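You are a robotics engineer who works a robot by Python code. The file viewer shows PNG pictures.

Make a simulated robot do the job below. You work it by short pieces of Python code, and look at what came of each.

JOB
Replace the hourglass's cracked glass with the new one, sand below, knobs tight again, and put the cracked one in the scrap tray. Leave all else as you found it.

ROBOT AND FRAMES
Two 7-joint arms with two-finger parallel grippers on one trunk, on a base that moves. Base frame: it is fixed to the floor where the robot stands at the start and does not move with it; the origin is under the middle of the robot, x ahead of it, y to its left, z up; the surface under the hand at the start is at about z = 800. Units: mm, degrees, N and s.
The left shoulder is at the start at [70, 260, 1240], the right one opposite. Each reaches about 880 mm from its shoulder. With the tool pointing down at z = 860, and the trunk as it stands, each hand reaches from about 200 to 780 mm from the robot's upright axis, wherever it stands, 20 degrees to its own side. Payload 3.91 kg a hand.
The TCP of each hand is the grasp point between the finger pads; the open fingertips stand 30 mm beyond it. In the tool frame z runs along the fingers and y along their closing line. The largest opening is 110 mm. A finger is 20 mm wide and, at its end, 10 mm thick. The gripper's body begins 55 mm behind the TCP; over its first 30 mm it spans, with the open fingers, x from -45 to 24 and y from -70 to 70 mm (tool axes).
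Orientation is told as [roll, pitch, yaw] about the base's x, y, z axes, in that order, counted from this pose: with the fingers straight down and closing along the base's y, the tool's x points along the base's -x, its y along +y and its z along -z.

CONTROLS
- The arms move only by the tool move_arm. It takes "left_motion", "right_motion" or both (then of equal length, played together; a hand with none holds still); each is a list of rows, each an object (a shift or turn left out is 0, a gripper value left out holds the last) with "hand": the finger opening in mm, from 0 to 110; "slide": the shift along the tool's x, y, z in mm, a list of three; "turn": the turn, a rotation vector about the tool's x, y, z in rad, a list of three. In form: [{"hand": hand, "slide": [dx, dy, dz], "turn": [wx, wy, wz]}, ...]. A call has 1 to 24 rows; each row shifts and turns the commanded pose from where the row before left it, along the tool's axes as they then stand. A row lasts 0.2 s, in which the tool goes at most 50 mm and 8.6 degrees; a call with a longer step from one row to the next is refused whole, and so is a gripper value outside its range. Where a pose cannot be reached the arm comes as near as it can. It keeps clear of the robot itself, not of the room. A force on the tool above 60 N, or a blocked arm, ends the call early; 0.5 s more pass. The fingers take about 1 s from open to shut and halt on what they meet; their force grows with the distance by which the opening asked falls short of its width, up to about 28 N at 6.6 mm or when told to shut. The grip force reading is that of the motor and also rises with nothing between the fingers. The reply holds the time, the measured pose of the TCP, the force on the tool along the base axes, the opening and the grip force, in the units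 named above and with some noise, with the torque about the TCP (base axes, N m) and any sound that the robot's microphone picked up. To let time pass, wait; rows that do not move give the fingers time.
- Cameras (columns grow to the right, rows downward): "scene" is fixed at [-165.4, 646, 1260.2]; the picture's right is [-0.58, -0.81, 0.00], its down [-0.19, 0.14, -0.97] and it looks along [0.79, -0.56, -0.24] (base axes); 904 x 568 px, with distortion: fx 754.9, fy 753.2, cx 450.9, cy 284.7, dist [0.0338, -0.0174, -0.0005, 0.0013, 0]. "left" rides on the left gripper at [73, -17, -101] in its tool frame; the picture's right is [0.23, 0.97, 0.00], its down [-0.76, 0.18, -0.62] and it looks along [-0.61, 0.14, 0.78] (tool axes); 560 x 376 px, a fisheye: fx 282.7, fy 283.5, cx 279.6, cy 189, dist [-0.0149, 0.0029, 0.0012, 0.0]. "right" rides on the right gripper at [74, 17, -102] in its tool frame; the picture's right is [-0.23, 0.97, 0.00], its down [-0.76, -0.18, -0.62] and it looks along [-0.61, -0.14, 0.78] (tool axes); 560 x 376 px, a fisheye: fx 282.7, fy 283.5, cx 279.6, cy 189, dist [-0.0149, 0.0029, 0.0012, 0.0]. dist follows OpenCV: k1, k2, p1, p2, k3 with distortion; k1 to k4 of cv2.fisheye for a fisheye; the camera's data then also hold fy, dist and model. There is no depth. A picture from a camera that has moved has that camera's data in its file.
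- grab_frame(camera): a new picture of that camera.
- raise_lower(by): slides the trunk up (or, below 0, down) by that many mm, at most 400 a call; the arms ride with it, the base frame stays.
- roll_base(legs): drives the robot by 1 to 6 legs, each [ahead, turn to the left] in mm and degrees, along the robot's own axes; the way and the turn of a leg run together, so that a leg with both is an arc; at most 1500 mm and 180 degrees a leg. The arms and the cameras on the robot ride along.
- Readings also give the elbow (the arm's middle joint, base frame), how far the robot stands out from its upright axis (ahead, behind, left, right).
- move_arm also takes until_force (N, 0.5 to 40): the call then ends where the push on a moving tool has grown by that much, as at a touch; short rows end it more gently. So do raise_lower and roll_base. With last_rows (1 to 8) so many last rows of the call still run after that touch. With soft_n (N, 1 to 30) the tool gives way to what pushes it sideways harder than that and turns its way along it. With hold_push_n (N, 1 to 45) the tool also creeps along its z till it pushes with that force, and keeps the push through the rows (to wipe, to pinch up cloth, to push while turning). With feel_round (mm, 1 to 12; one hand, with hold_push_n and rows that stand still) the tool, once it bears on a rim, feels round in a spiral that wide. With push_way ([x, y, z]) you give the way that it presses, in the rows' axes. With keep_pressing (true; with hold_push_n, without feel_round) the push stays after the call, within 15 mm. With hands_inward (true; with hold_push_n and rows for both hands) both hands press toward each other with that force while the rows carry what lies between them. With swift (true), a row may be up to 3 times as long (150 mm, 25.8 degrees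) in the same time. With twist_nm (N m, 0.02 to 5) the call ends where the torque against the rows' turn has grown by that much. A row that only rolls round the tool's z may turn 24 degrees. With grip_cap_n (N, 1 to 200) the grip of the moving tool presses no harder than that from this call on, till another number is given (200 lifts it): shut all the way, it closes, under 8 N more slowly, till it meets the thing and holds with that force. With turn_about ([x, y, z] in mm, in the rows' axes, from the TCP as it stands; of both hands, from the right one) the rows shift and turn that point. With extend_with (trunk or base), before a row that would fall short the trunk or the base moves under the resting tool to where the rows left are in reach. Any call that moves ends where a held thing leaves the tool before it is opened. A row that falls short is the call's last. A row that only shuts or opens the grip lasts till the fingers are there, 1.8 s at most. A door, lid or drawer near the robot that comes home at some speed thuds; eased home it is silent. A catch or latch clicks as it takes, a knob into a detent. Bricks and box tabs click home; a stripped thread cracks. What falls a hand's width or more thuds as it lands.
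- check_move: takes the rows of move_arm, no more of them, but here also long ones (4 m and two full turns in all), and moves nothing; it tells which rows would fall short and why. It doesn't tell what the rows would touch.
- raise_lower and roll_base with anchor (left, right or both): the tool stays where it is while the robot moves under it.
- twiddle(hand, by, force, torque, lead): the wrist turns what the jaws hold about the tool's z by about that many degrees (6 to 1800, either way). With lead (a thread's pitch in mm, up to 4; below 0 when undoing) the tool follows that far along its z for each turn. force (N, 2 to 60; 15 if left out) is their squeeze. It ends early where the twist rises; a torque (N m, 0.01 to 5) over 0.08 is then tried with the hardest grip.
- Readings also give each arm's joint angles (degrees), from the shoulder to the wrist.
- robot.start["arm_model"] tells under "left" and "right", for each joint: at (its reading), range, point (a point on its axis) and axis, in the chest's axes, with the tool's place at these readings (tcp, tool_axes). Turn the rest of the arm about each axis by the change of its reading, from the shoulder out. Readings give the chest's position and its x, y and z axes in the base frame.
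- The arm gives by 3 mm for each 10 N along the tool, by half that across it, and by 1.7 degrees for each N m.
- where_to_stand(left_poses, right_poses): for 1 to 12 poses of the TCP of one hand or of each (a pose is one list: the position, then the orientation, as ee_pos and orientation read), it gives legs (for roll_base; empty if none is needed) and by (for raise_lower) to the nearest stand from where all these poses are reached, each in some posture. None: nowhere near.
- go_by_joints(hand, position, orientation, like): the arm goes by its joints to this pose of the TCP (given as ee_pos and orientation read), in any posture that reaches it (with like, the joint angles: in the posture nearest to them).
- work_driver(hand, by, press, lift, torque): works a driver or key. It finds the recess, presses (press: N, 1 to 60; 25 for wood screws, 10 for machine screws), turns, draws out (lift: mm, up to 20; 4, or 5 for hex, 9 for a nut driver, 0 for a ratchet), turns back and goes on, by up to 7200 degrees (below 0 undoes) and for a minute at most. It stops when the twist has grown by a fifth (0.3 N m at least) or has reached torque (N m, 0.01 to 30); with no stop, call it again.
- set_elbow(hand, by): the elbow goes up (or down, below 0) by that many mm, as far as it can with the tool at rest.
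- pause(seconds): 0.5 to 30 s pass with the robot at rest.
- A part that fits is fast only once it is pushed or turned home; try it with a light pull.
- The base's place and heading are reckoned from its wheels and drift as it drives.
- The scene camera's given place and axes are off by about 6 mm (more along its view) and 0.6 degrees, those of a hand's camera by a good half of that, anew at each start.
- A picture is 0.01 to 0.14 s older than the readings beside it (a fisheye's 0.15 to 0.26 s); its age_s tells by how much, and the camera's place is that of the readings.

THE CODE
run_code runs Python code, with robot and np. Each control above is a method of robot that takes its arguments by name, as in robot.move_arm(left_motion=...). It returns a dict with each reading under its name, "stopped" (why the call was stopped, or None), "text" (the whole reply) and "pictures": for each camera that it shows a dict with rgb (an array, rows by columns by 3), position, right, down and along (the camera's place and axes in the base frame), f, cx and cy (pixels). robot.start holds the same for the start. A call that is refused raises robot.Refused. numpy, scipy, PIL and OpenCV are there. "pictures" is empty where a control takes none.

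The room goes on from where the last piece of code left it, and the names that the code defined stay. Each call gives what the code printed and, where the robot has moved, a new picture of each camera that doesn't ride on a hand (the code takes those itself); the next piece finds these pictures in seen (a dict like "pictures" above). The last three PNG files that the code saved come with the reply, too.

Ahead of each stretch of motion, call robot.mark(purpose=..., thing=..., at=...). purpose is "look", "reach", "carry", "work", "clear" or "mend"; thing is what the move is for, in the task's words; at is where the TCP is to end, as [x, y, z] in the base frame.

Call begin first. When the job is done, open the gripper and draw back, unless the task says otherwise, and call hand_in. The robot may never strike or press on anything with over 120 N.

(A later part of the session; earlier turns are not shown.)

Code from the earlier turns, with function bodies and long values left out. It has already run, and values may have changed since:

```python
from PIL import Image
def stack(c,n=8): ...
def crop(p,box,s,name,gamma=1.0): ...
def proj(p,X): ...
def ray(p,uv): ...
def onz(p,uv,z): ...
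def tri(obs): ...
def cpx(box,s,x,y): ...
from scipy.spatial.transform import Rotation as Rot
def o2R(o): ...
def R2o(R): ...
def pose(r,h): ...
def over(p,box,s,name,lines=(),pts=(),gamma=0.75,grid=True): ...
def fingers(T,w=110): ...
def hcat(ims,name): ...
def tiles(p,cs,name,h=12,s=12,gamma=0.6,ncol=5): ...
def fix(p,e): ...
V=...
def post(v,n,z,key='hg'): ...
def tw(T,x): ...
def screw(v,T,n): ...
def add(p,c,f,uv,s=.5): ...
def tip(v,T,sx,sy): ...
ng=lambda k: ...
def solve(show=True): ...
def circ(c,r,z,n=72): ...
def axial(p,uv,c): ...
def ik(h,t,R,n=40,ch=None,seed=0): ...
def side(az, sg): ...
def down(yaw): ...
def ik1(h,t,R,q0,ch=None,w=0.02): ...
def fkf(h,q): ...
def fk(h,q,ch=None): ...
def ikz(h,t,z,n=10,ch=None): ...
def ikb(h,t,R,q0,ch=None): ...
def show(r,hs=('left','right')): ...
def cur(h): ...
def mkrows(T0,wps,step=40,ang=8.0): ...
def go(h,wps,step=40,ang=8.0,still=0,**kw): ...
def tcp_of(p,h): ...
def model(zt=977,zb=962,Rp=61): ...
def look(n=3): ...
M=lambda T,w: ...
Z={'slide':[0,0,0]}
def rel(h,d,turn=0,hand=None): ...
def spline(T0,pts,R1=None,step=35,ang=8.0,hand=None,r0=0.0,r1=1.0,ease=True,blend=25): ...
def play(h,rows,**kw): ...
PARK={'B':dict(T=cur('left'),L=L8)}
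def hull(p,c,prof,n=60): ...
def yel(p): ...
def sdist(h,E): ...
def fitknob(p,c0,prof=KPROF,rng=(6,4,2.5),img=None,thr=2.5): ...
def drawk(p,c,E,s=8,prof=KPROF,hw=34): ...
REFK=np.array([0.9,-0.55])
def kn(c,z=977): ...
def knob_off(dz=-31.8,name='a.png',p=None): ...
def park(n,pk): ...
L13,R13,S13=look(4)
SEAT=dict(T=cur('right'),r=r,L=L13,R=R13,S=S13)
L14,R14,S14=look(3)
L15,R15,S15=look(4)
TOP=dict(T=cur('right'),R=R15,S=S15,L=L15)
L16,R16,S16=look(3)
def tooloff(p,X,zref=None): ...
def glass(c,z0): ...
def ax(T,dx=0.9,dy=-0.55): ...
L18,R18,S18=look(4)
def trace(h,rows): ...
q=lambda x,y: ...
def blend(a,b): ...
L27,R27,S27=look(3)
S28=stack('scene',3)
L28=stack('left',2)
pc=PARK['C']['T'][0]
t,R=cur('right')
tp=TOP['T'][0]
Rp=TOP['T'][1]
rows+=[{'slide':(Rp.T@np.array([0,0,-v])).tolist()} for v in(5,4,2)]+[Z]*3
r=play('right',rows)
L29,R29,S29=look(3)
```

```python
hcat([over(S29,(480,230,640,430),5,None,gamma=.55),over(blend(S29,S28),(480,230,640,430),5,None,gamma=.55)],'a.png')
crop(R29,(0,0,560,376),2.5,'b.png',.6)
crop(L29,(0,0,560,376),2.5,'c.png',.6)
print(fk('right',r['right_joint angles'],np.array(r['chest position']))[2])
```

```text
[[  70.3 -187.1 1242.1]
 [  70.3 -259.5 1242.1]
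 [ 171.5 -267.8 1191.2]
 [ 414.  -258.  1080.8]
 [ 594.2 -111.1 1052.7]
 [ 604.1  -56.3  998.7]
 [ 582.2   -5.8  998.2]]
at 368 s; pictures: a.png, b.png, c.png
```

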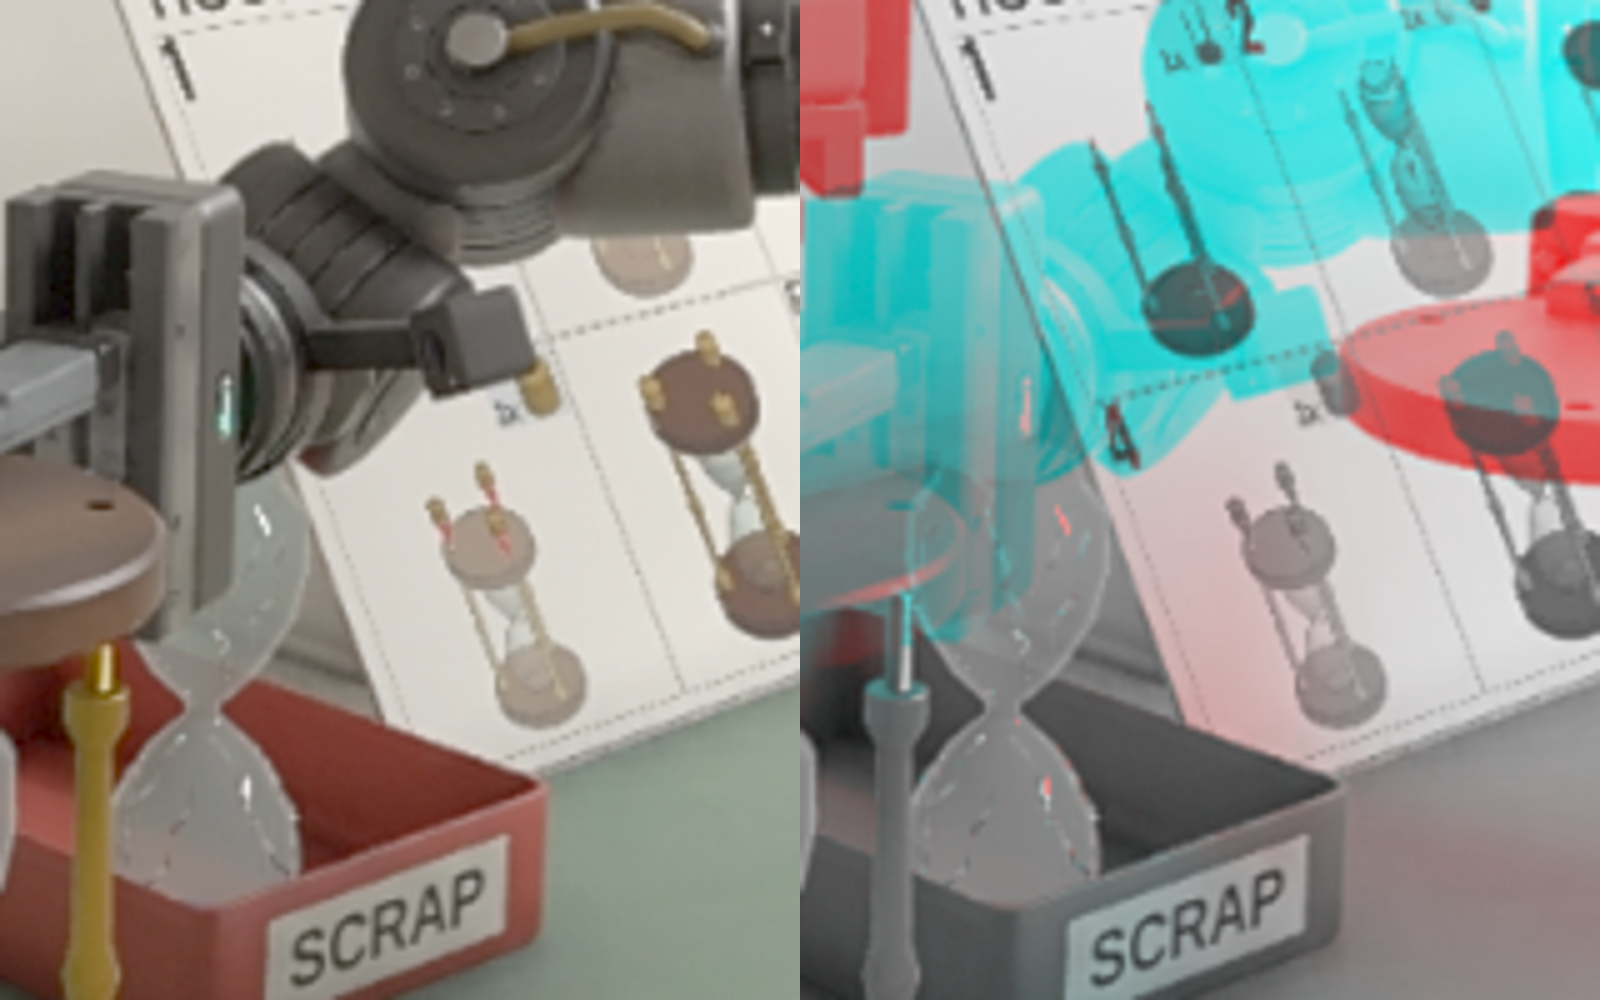

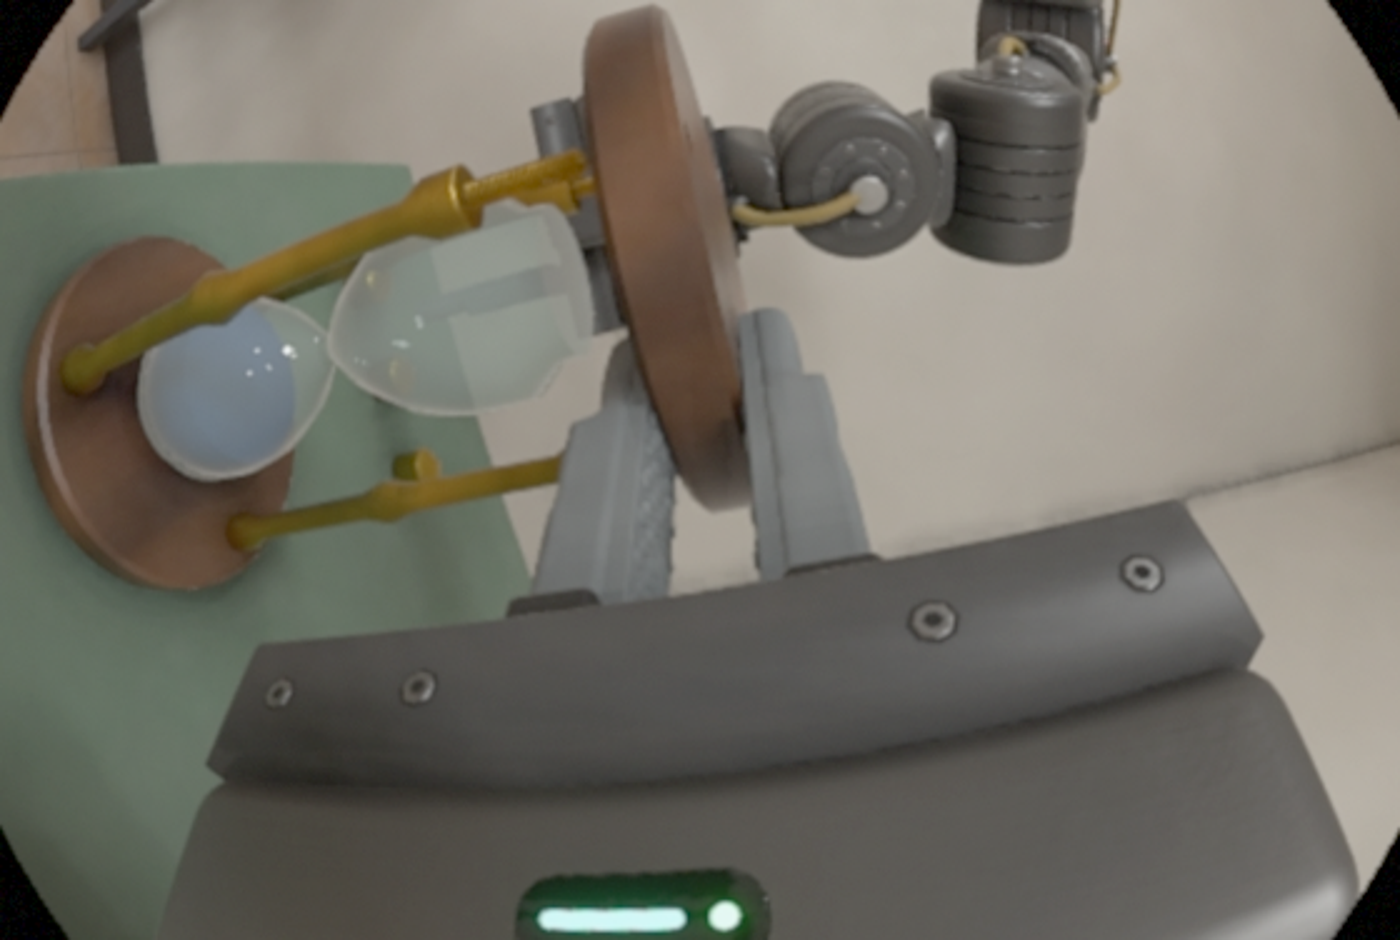

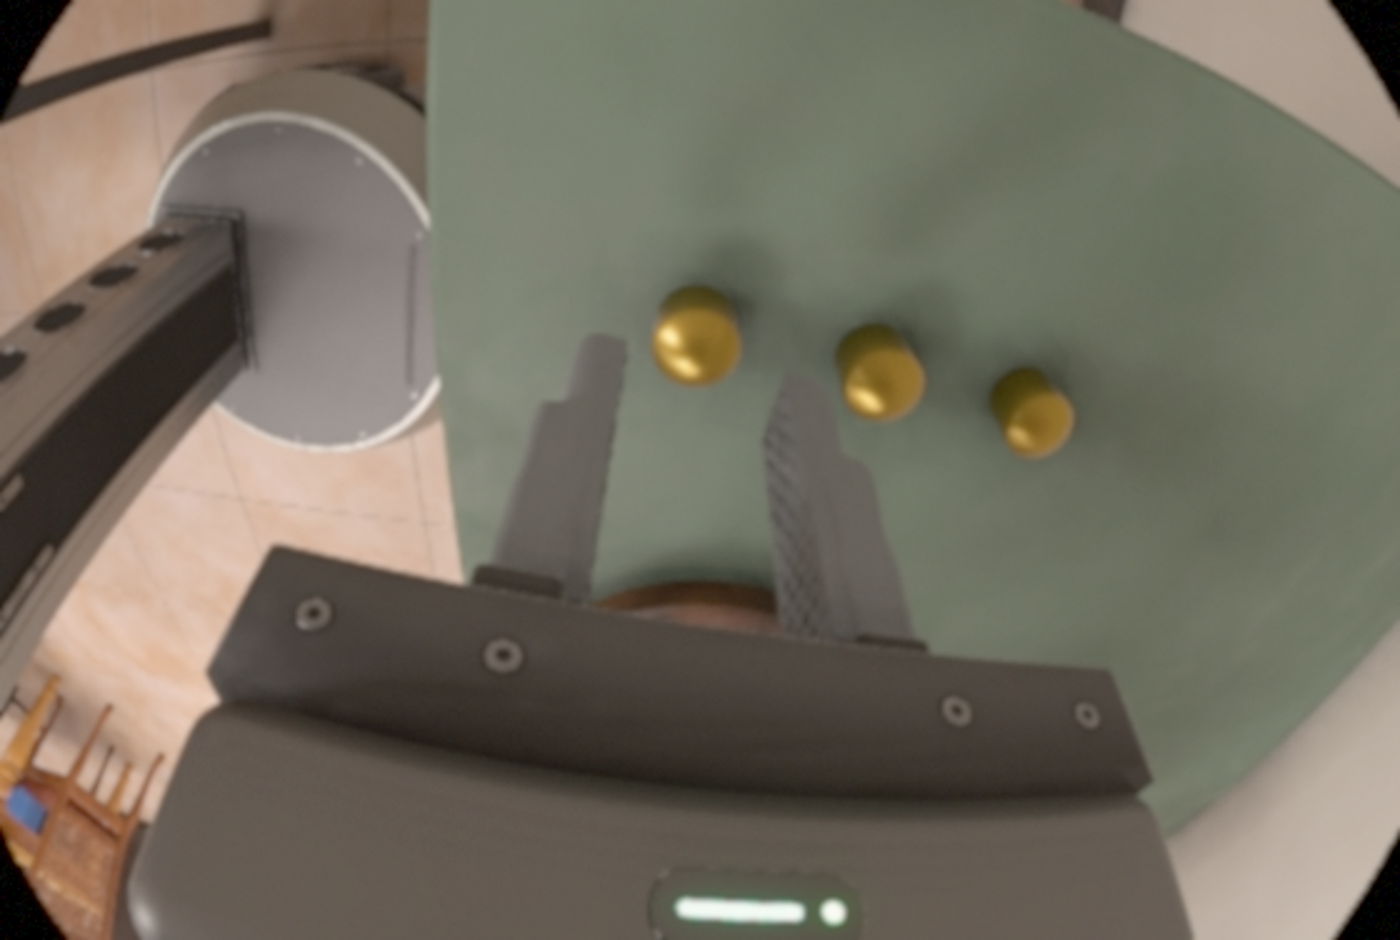

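```python
BACK=dict(T=cur('right'))
t,R=cur('right');AW=np.array([465,-120,1018.])
robot.mark(purpose='mend',thing="hourglass's top plate",at=AW.tolist())
rows=[{'slide':(R.T@np.array([0,0,v])).tolist()} for v in(7,9)]+spline((t+[0,0,16],R),[[t[0]-3,t[1]-6,1018],AW],None,step=35,blend=5)
r=play('right',rows)
azt=np.radians(-23.5);dv=np.array([np.cos(azt),np.sin(azt),0]);tl=np.radians(20)
zt=np.sin(tl)*dv-np.cos(tl)*np.array([0,0,1.]);xt=np.cos(tl)*dv+np.sin(tl)*np.array([0,0,1.]);RT=np.stack([xt,np.cross(zt,xt),zt],1)
CG=np.array([617.3,-34.4,929.]);GT=CG-12*zt;print(R2o(RT),GT)
t,R=cur('left');pre=GT-62*zt
rows=spline((t,R),[[t[0],t[1],1065],[pre[0]-20,pre[1]+25,1065],pre],RT,step=46,ang=8.3,r0=.27,r1=.95,blend=[45,35],hand=lambda u:34 if u<.3 else 76)
trace('left',rows)
def chk(h,rows):
    t,R=cur(h)
    if len(rows)<=24:return robot.check_move(**{h+'_motion':rows})['text']
    out=[];k=int(np.ceil(len(rows)/24))
    for i in range(0,len(rows),k):
        X=np.zeros(3);Rr=np.eye(3)
        for w in rows[i:i+k]:X=X+Rr@np.array(w.get('slide',[0,0,0]));Rr=Rr@Rot.from_rotvec(w.get('turn',[0,0,0])).as_matrix()
        out.append({'slide':X.tolist(),'turn':Rot.from_matrix(Rr).as_rotvec().tolist()})
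    return robot.check_move(**{h+'_motion':out})['text']
NEWP=np.array([712,-18,929.])
extra=[{'slide':[0,0,62.]},{'slide':(RT.T@(NEWP-CG+[0,0,10])).tolist()},{'slide':(RT.T@np.array([0,0,-12.])).tolist()}]
print(chk('left',rows+extra))
```

```text
t 370.7 stopped None
  left [455.7, 325.1, 868.6] [0.0, 0.1, -90.1] F [-0.8, 1.2, 0.6] T [-0.01, 0.0, -0.01] w 33.8 g 0.2 q [96, 44, -124, 111, -61, -7, 65]
  right [464.7, -120.4, 1017.8] [89.6, -0.1, 23.2] F [-0.1, 0.3, -0.9] T [-0.07, -0.02, 0.0] w 15.4 g 28.2 q [54, 39, -58, 88, -59, 56, 122]
  * right joints allow a turn about the tool's z of: [60.0, -350.0]
[ -0.   20.  156.5] [613.5 -32.8 940.3]
[456, 325, 881] -90; [456, 325, 897] -90; [456, 325, 917] -90; [456, 325, 941] -90; [456, 325, 969] -90; [456, 325, 1000] -93; [456, 324, 1034] -101; [463, 305, 1061] -108; [476, 270, 1065] -116; [489, 234, 1065] -124; [502, 198, 1065] -132; [515, 162, 1065] -140; [528, 127, 1065] -147; [540, 93, 1065] -155; [552, 62, 1065] -163; [562, 33, 1065] -171; [572, 8, 1058] -179; [581, -7, 1042] 173; [586, -15, 1024] 164; [591, -20, 1009] 156; [594, -24, 999] 156; 21
every row is in reach
at 371 s; pictures: scene
```

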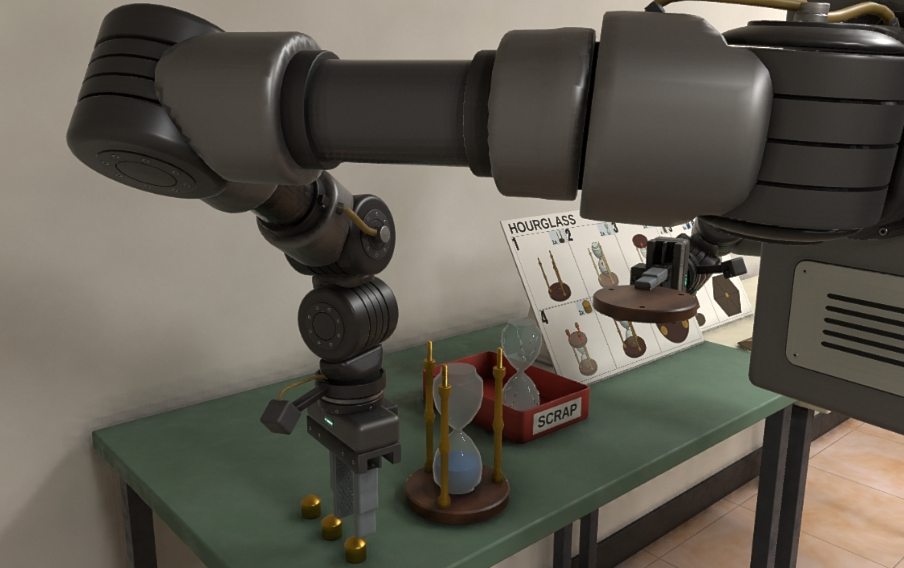

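```python
robot.mark(purpose='mend',thing='cracked glass',at=GT.tolist())
r=play('left',rows+[Z]*2)
L30,R30,S30=look(2)
Lf=fix(L30,V['el']);T=tcp_of(L30,'left');dT=T[0]-cur('left')[0];print(dT)
over(Lf,(120,0,440,300),4,'a.png',[circ(CG+dT+T[1]@np.array([*REFK,0]),r_,dT[2]+805+z) for r_,z in[(28.6,26),(4,74),(28.6,122),(20,148)]])
```

```text
t 375.4 stopped None
  left [595.4, -23.2, 999.2] [0.3, 19.8, 156.5] F [0.1, 0.2, 1.1] T [0.02, -0.01, -0.02] w 75.7 g 0.0 q [109, -3, -121, 85, -51, 4, -23]
  right [465.2, -120.5, 1017.5] [89.6, -0.1, 23.2] F [-0.9, 1.0, -0.5] T [-0.09, -0.07, -0.03] w 15.4 g 28.2 q [54, 39, -60, 88, -57, 57, 122]
  * left joints allow a turn about the tool's z of: [160.0, -210.0]
[-1.7 -0.9 -0.5]
at 375 s; pictures: scene, a.png
```

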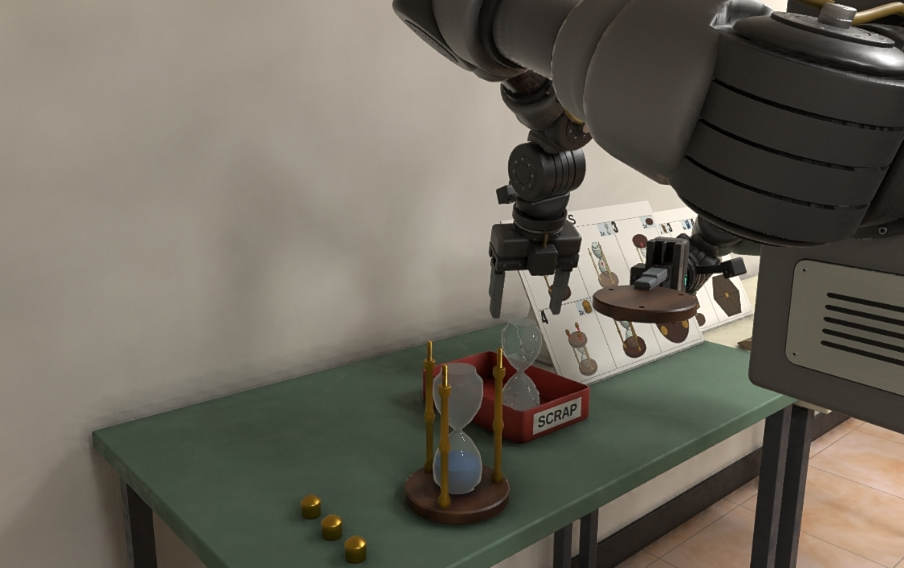

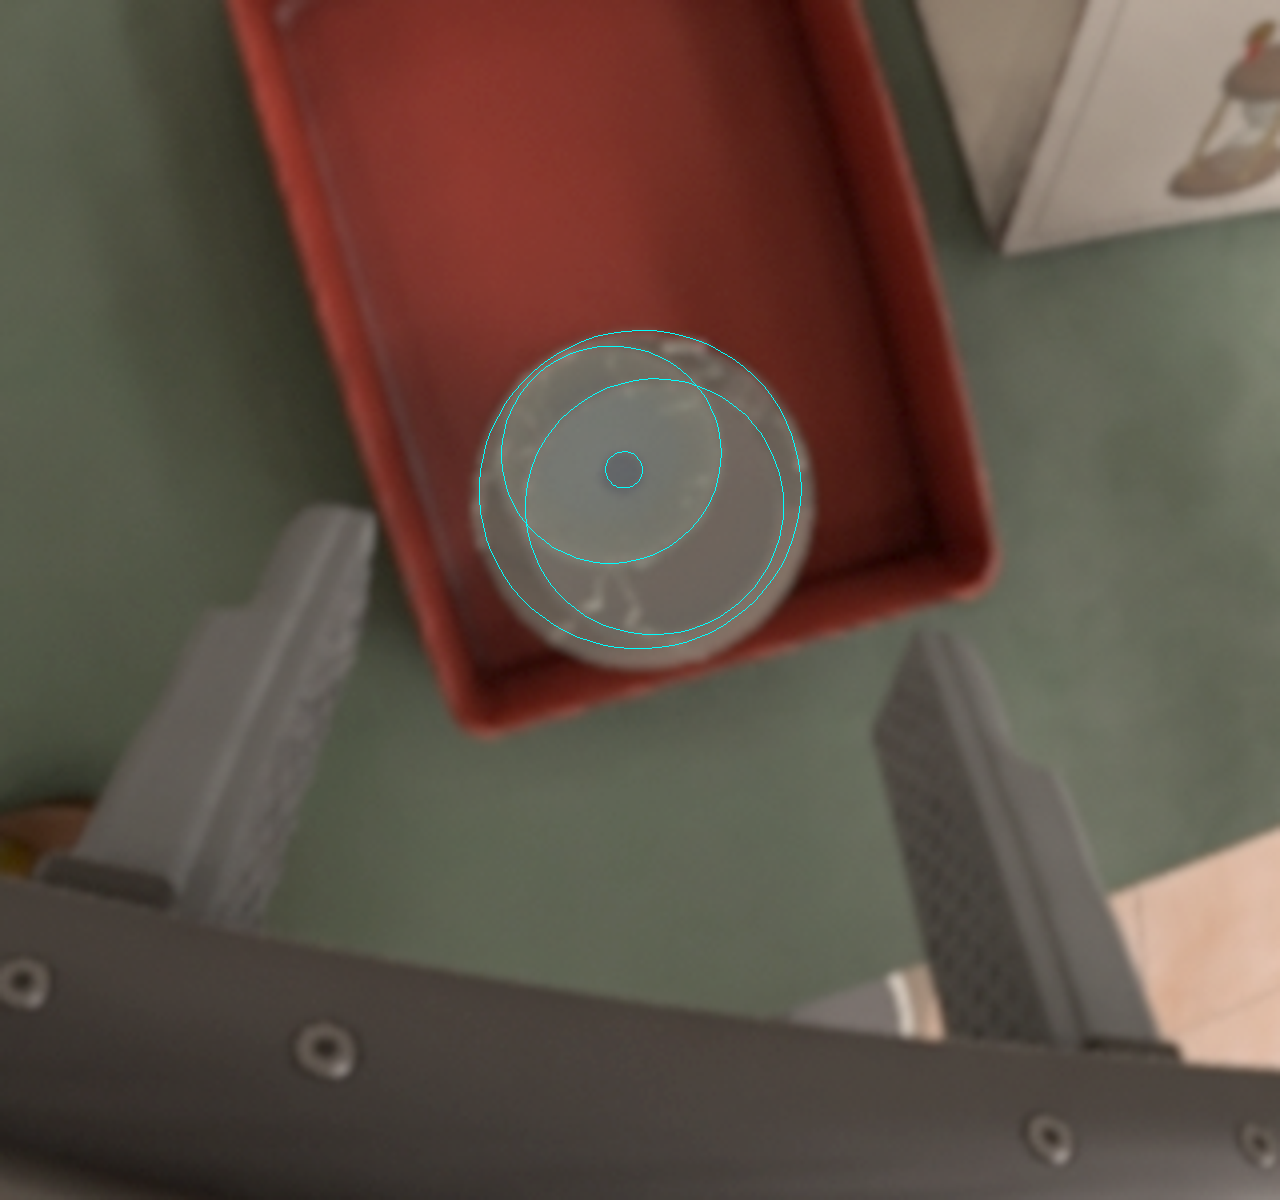

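```python
t,R=cur('left');tg=GT+RT@np.array([-1.4,0.4,0])
rows=spline((t,R),[tg-40*zt,tg],RT,step=16,hand=68,blend=5,r1=.4)+[Z]*2
r=play('left',rows)
L31=stack('left',2);Lf=fix(L31,V['el']);T=tcp_of(L31,'left')
cc=T[0]+T[1]@np.array([*REFK,12])
over(Lf,(120,0,440,300),4,'a.png',[circ(cc,r_,cc[2]-124+z) for r_,z in[(28.6,26),(4,74),(28.6,124),(28,135),(20,148)]])
over(stack('scene',2),(460,260,600,440),5,'b.png')
```

```text
t 377.1 stopped None
  left [611.5, -33.3, 941.0] [-0.2, 20.3, 156.4] F [-1.7, 0.7, 0.0] T [-0.01, 0.02, -0.02] w 68.2 g 0.1 q [102, -7, -126, 77, -47, 2, -26]
  right [465.4, -119.1, 1017.7] [89.6, -0.1, 23.2] F [-0.4, 1.1, -0.9] T [-0.08, -0.04, -0.03] w 15.4 g 27.8 q [54, 39, -60, 88, -57, 56, 123]
  * left joints allow a turn about the tool's z of: [160.0, -220.0]
at 377 s; pictures: scene, a.png, b.png
```

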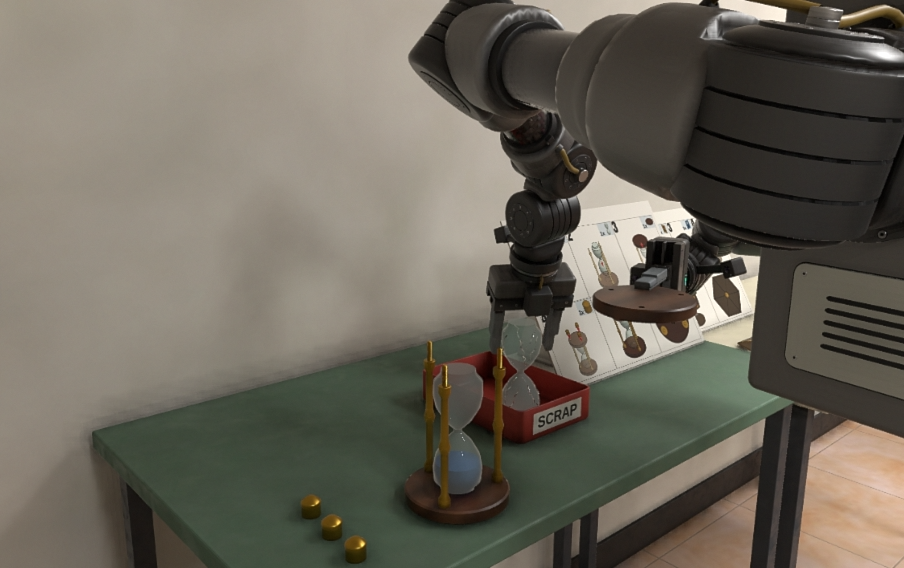

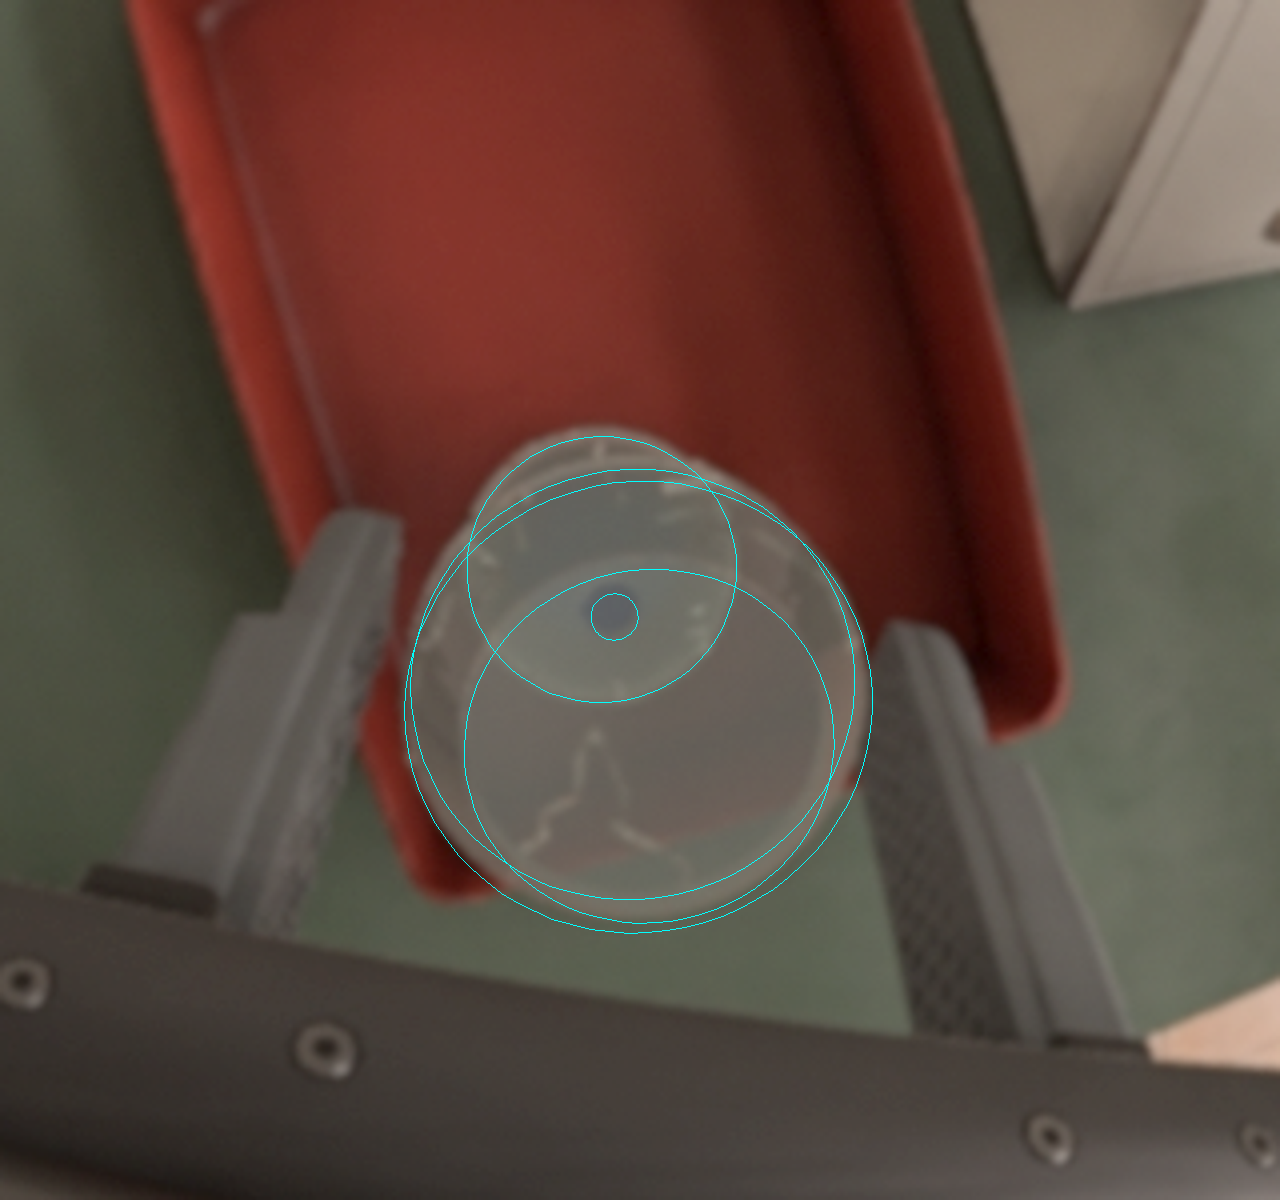

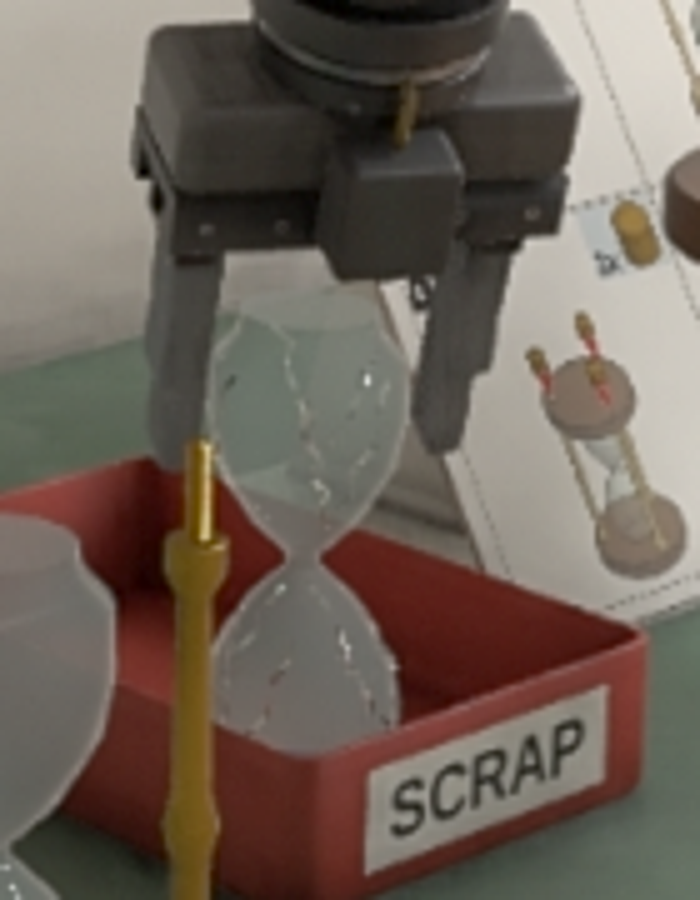

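```python
r=show(robot.move_arm(left_motion=[{'slide':[0.8,-0.3,0],'hand':62},{'hand':0},Z],grip_cap_n=10),['left'])
t,R=cur('left');dl=np.array([97,12,0.])
robot.mark(purpose='mend',thing='cracked glass',at=(t+dl).tolist())
if 52<r['left_width']<60:
    rows=spline((t,R),[t+[0,0,18],t+dl+[0,0,18],t+dl+[0,0,8]],None,step=18,blend=8)+[Z]
    r=play('left',rows)
    if not r['stopped']:
        r=show(robot.move_arm(left_motion=[rel('left',[0,0,-1.5])]*10,until_force=2.2),['left'])
L32=stack('left',2);S32=stack('scene',2)
crop(L32,(60,0,500,300),2.8,'a.png',.7)
over(S32,(420,260,600,450),5,'b.png')
```

```text
t 378.8 stopped None
  left [612.0, -33.9, 940.9] [-0.2, 20.3, 156.4] F [0.2, 0.2, 0.2] T [0.01, 0.05, 0.03] w 56.6 g 8.1 q [102, -7, -126, 77, -47, 2, -26]
  * left joints allow a turn about the tool's z of: [160.0, -220.0]
t 381.3 stopped None
  left [708.7, -22.1, 948.3] [-0.2, 20.1, 156.5] F [-0.1, -1.0, -1.2] T [0.02, -0.03, 0.04] w 56.6 g 7.8 q [96, -13, -128, 43, -49, 18, -46]
  right [465.5, -119.2, 1017.7] [89.6, -0.1, 23.2] F [0.7, -0.6, -0.6] T [-0.07, -0.04, 0.0] w 15.4 g 28.2 q [54, 39, -60, 88, -57, 56, 123]
  * left joints allow a turn about the tool's z of: [140.0, -350.0]
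t 383.4 stopped stopped in row 8 (left hand): the force on the tool changed by as much as was asked; the commanded pose now lies on the row's line, as far along as the tool got
  left [709.8, -21.9, 940.9] [-0.3, 20.3, 156.4] F [0.5, -0.1, 0.8] T [0.01, -0.02, -0.02] w 56.6 g 8.0 q [95, -13, -128, 42, -48, 18, -46]
  * left joints allow a turn about the tool's z of: [140.0, -350.0]
  * stopped in row 8 (left hand): the force on the tool changed by as much as was asked; the commanded pose now lies on the row's line, as far along as the tool got
at 383 s; pictures: scene, a.png, b.png
```

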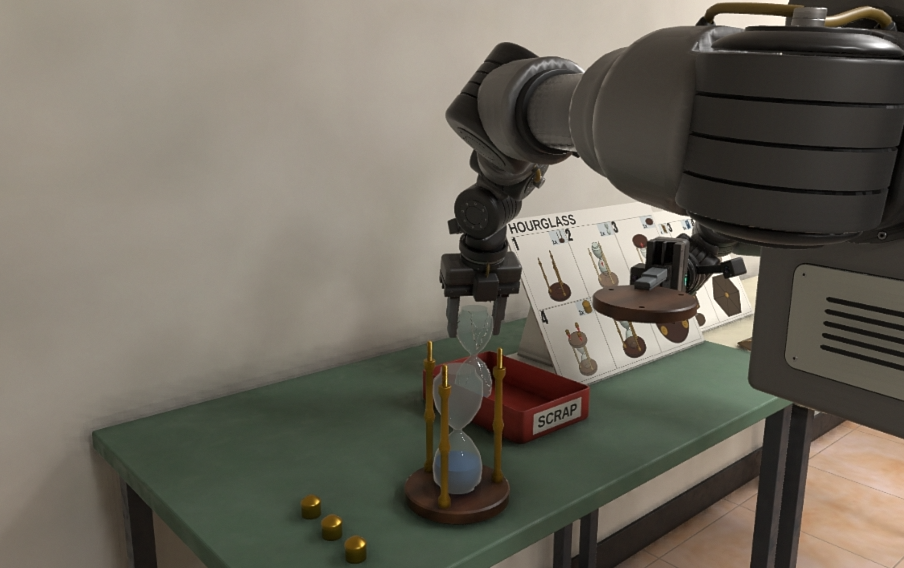

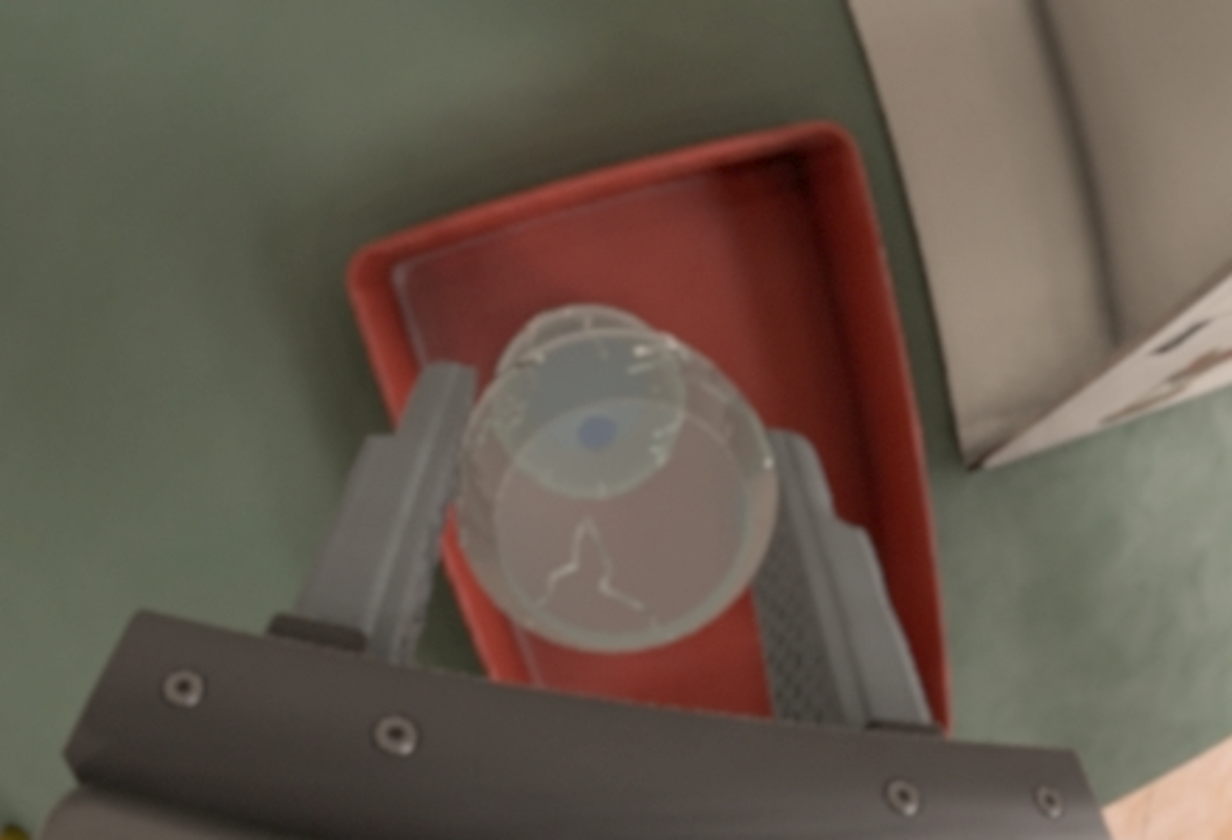

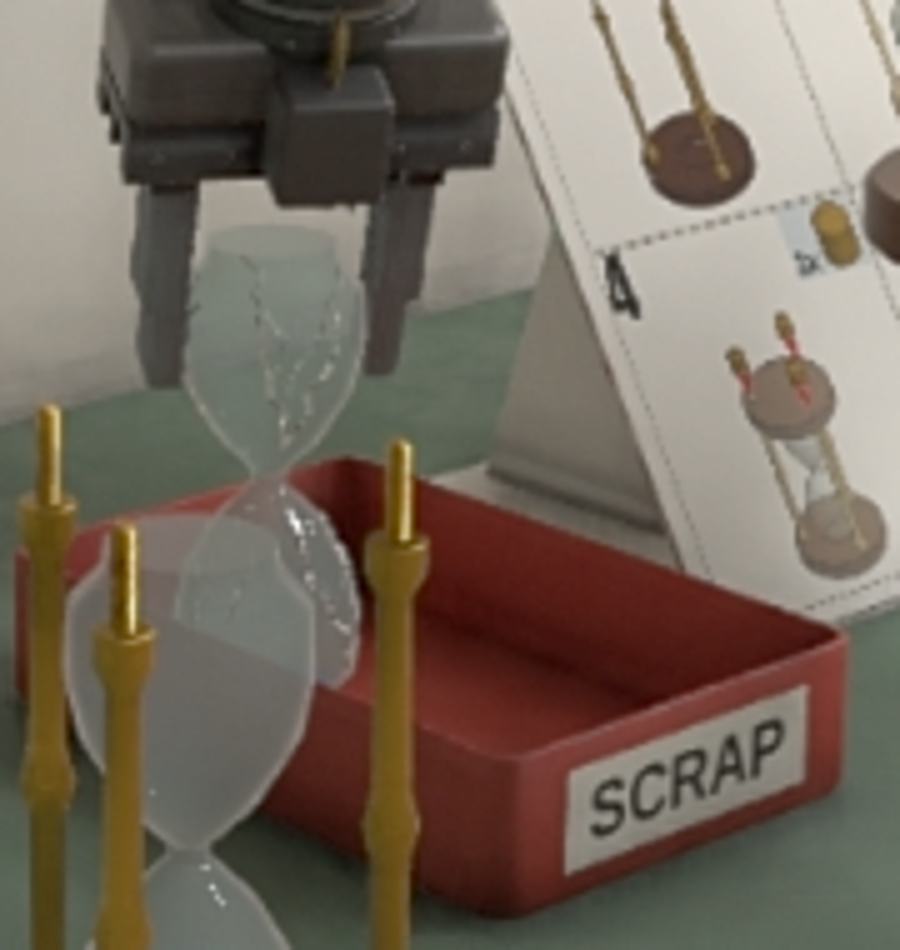

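```python
t,R=cur('left')
robot.mark(purpose='clear',thing='cracked glass',at=(t-85*R[:,2]).tolist())
r=show(robot.move_arm(left_motion=[{'hand':60},{'hand':76}]),['left'])
t,R=cur('left')
rows=spline((t,R),[t-118*R[:,2],[pc[0]+25,pc[1],1052],[pc[0],pc[1],1000],[pc[0],pc[1],868]],down(-90),step=47,ang=8.3,r0=.2,r1=.78,blend=[30,45,20],hand=lambda u:76 if u<.2 else 34)
trace('left',rows);print(chk('left',rows))
```

```text
t 384.1 stopped None
  left [710.0, -22.0, 940.5] [-0.1, 20.1, 156.4] F [0.6, 0.1, -0.2] T [0.03, 0.03, 0.01] w 76.0 g 0.1 q [95, -13, -128, 42, -48, 18, -46]
  * left joints allow a turn about the tool's z of: [140.0, -350.0]
[706, -20, 951] 156; [701, -18, 966] 156; [695, -16, 984] 156; [688, -13, 1005] 156; [680, -9, 1029] 158; [667, 5, 1048] 167; [651, 32, 1051] 175; [634, 61, 1051] -177; [616, 91, 1052] -168; [598, 123, 1052] -160; [579, 156, 1052] -152; [559, 189, 1052] -144; [540, 222, 1052] -136; [521, 255, 1052] -128; [503, 286, 1052] -120; [483, 315, 1045] -112; [465, 324, 1020] -104; [456, 324, 991] -96; [456, 324, 962] -90; [456, 324, 936] -90; [456, 324, 914] -90; [456, 324, 895] -90; [456, 324, 880] -90; [456, 324, 868] -90; 24
every row is in reach
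at 384 s; pictures: scene
```

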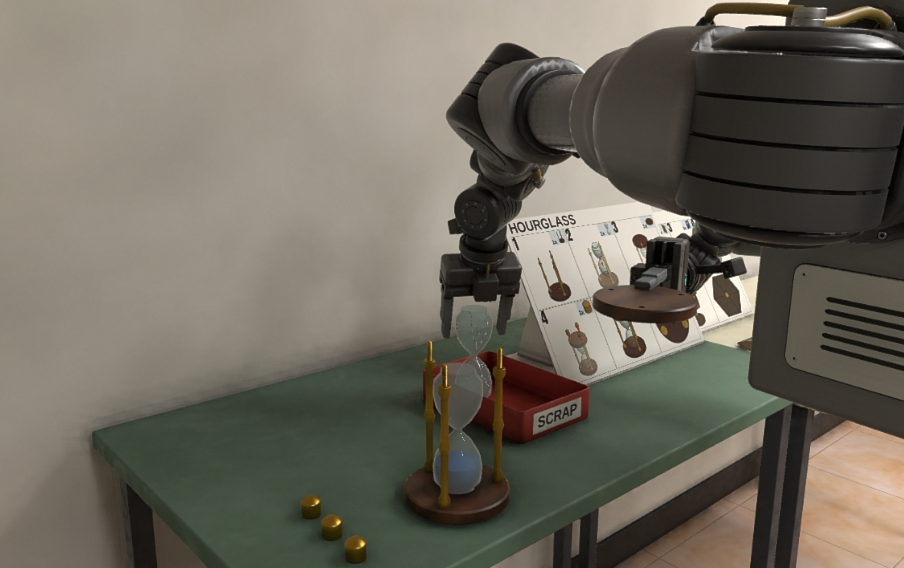

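```python
robot.mark(purpose='reach',thing='knob',at=pc.tolist())
r=play('left',rows)
t,R=cur('right');tp=TOP['T'][0]+[-0.7,0,0];Rp=TOP['T'][1]
robot.mark(purpose='carry',thing="hourglass's top plate",at=SEAT['T'][0].tolist())
rows=spline((t,R),[[tp[0]-2,tp[1]-8,1016],[tp[0],tp[1],1008]],Rp,step=35,blend=6)
rows+=[{'slide':(Rp.T@np.array([0,0,-v])).tolist()} for v in(5,4,2)]+[Z]*3
r=play('right',rows)
L33,R33,S33=look(3)
over(blend(R33,R15),(20,0,400,260),3.5,'a.png')
hcat([over(S33,(390,280,560,430),5,None),over(blend(S33,S15),(390,280,560,430),5,None)],'b.png')
```

```text
t 389.5 stopped None
  left [453.1, 324.8, 867.5] [0.0, -0.2, -90.1] F [-0.1, 0.7, 0.6] T [0.01, 0.01, -0.03] w 33.8 g 0.1 q [94, 45, -121, 112, -62, -7, 64]
  right [465.3, -119.1, 1017.8] [89.5, -0.1, 23.2] F [-0.2, 0.2, -1.3] T [-0.07, -0.07, -0.03] w 15.4 g 28.3 q [54, 39, -60, 88, -57, 56, 123]
  * left joints allow a turn about the tool's z of: [240.0, -110.0]
t 392.7 stopped None
  left [453.1, 325.0, 867.7] [0.0, -0.2, -90.1] F [-0.2, -0.7, -0.4] T [0.01, 0.04, 0.04] w 33.8 g 0.2 q [94, 45, -121, 112, -62, -7, 64]
  right [527.8, 118.5, 997.3] [89.5, -0.1, 23.2] F [-0.2, 0.3, -1.2] T [-0.07, -0.05, 0.01] w 15.4 g 28.0 q [63, 4, -70, 55, -51, 52, 120]
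  * right joints allow a turn about the tool's z of: [80.0, -360.0]
at 393 s; pictures: scene, a.png, b.png
```

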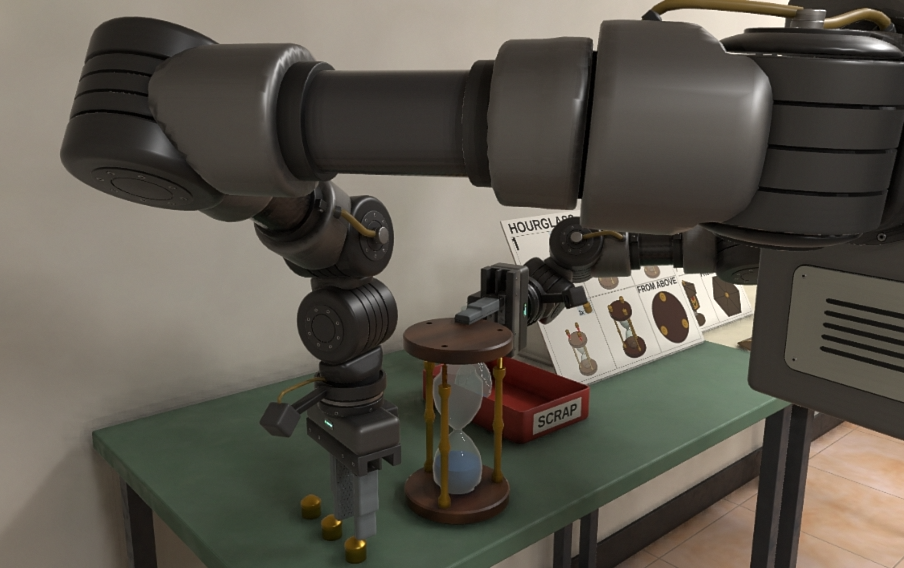

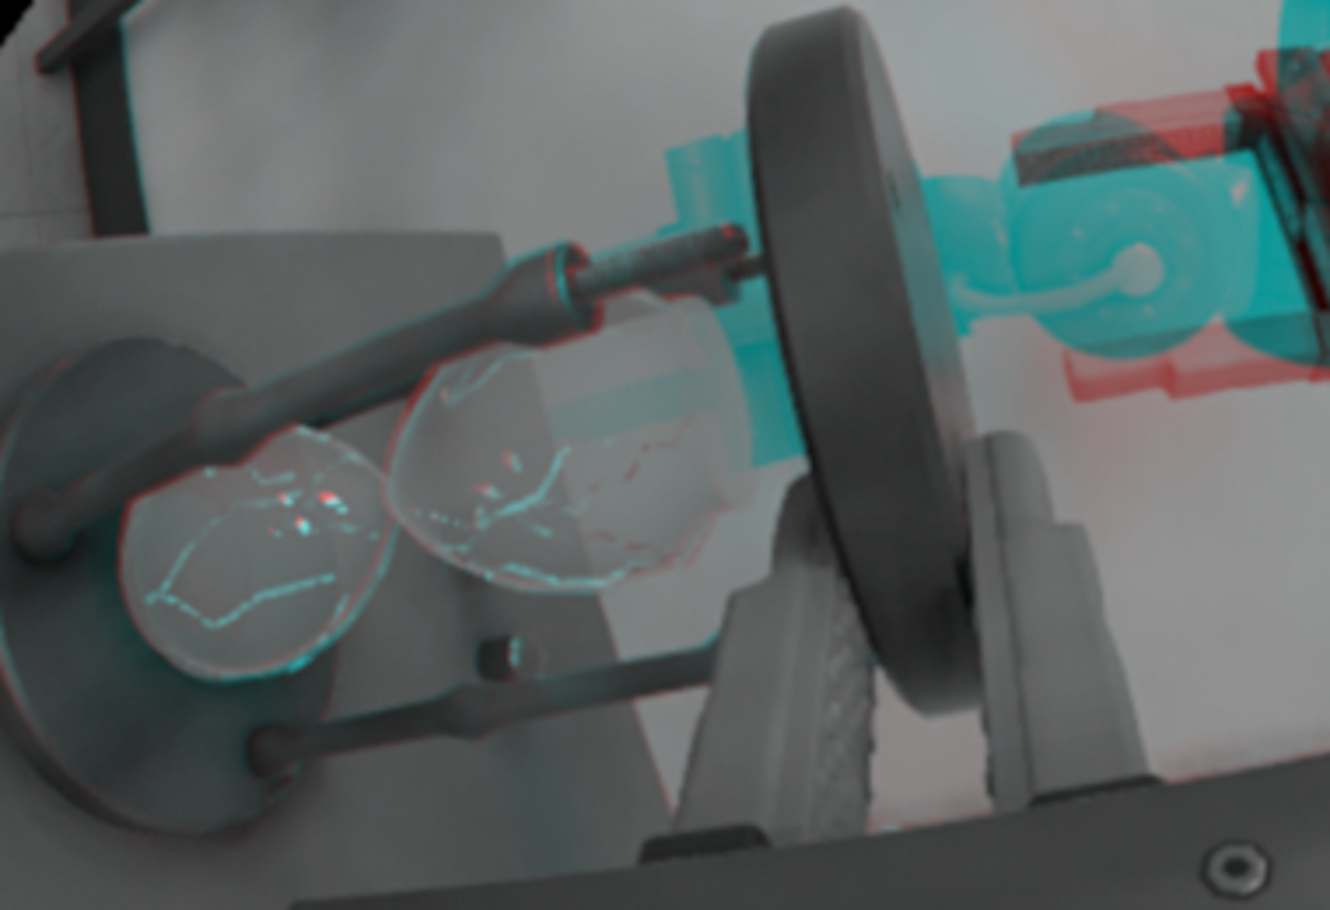

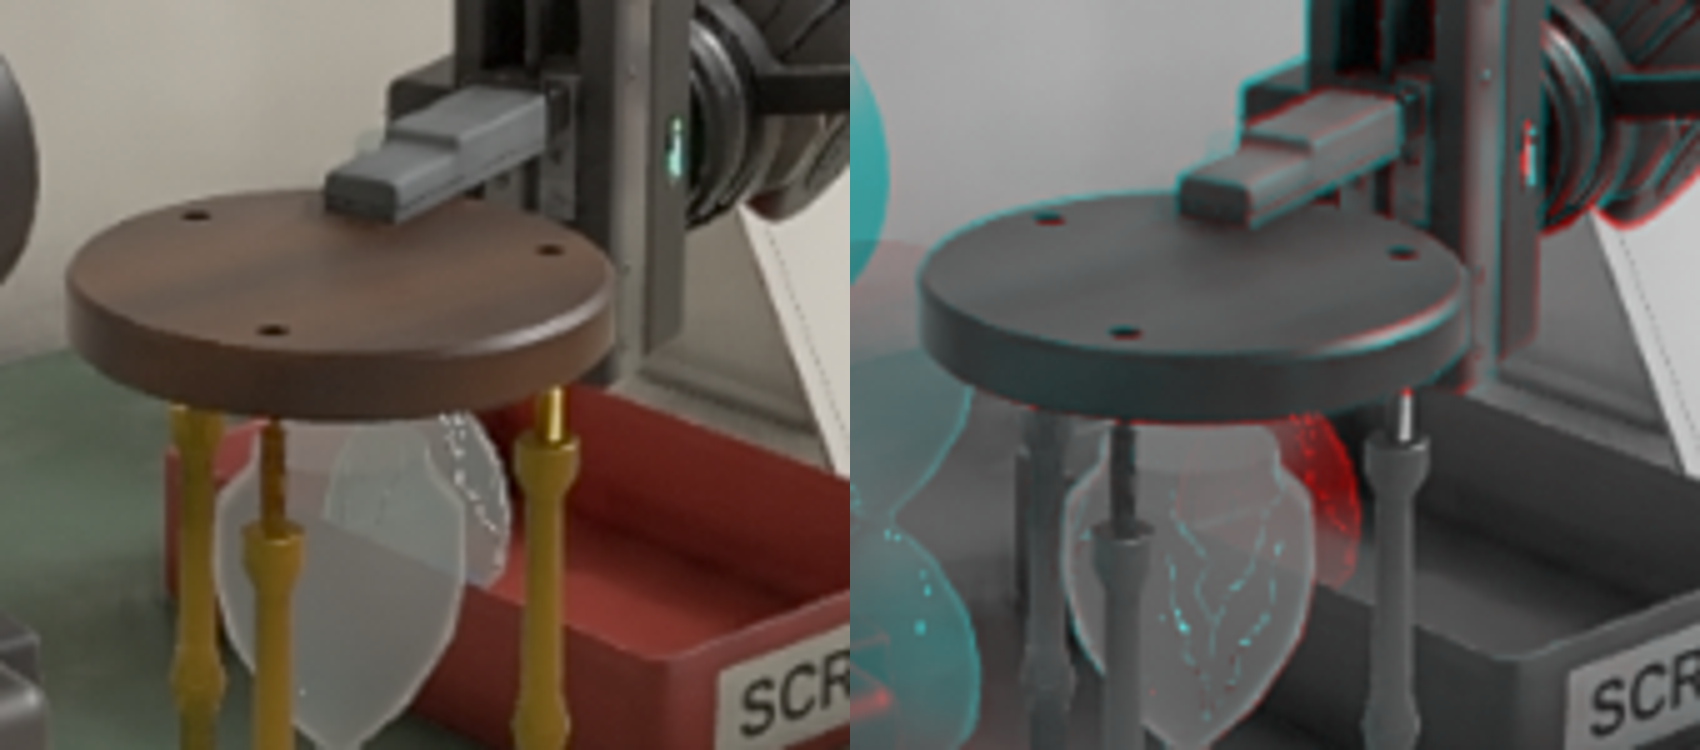

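```python
ims=[]
for p in(R13,R14,R15,R33):
    pf=fix(p,V['er'])
    ims.append(pf)
def vline(pf,uv,dist):
    X=pf['position']+ray(pf,uv)*dist;return np.array([X+[0,0,z] for z in np.linspace(-70,25,20)])
hole=(275.3,54.6)
out=[]
for pf in ims:
    out.append(over(pf,(170,35,300,105),11,None,[vline(pf,hole,118)],gamma=.7))
o=Image.new('RGB',(1430,770*2));o.paste(out[0],(0,0));o.paste(out[1],(0,770));o.save('a.png')
o=Image.new('RGB',(1430,770*2));o.paste(out[2],(0,0));o.paste(out[3],(0,770));o.save('b.png')
```

```text
at 393 s; pictures: a.png, b.png
```

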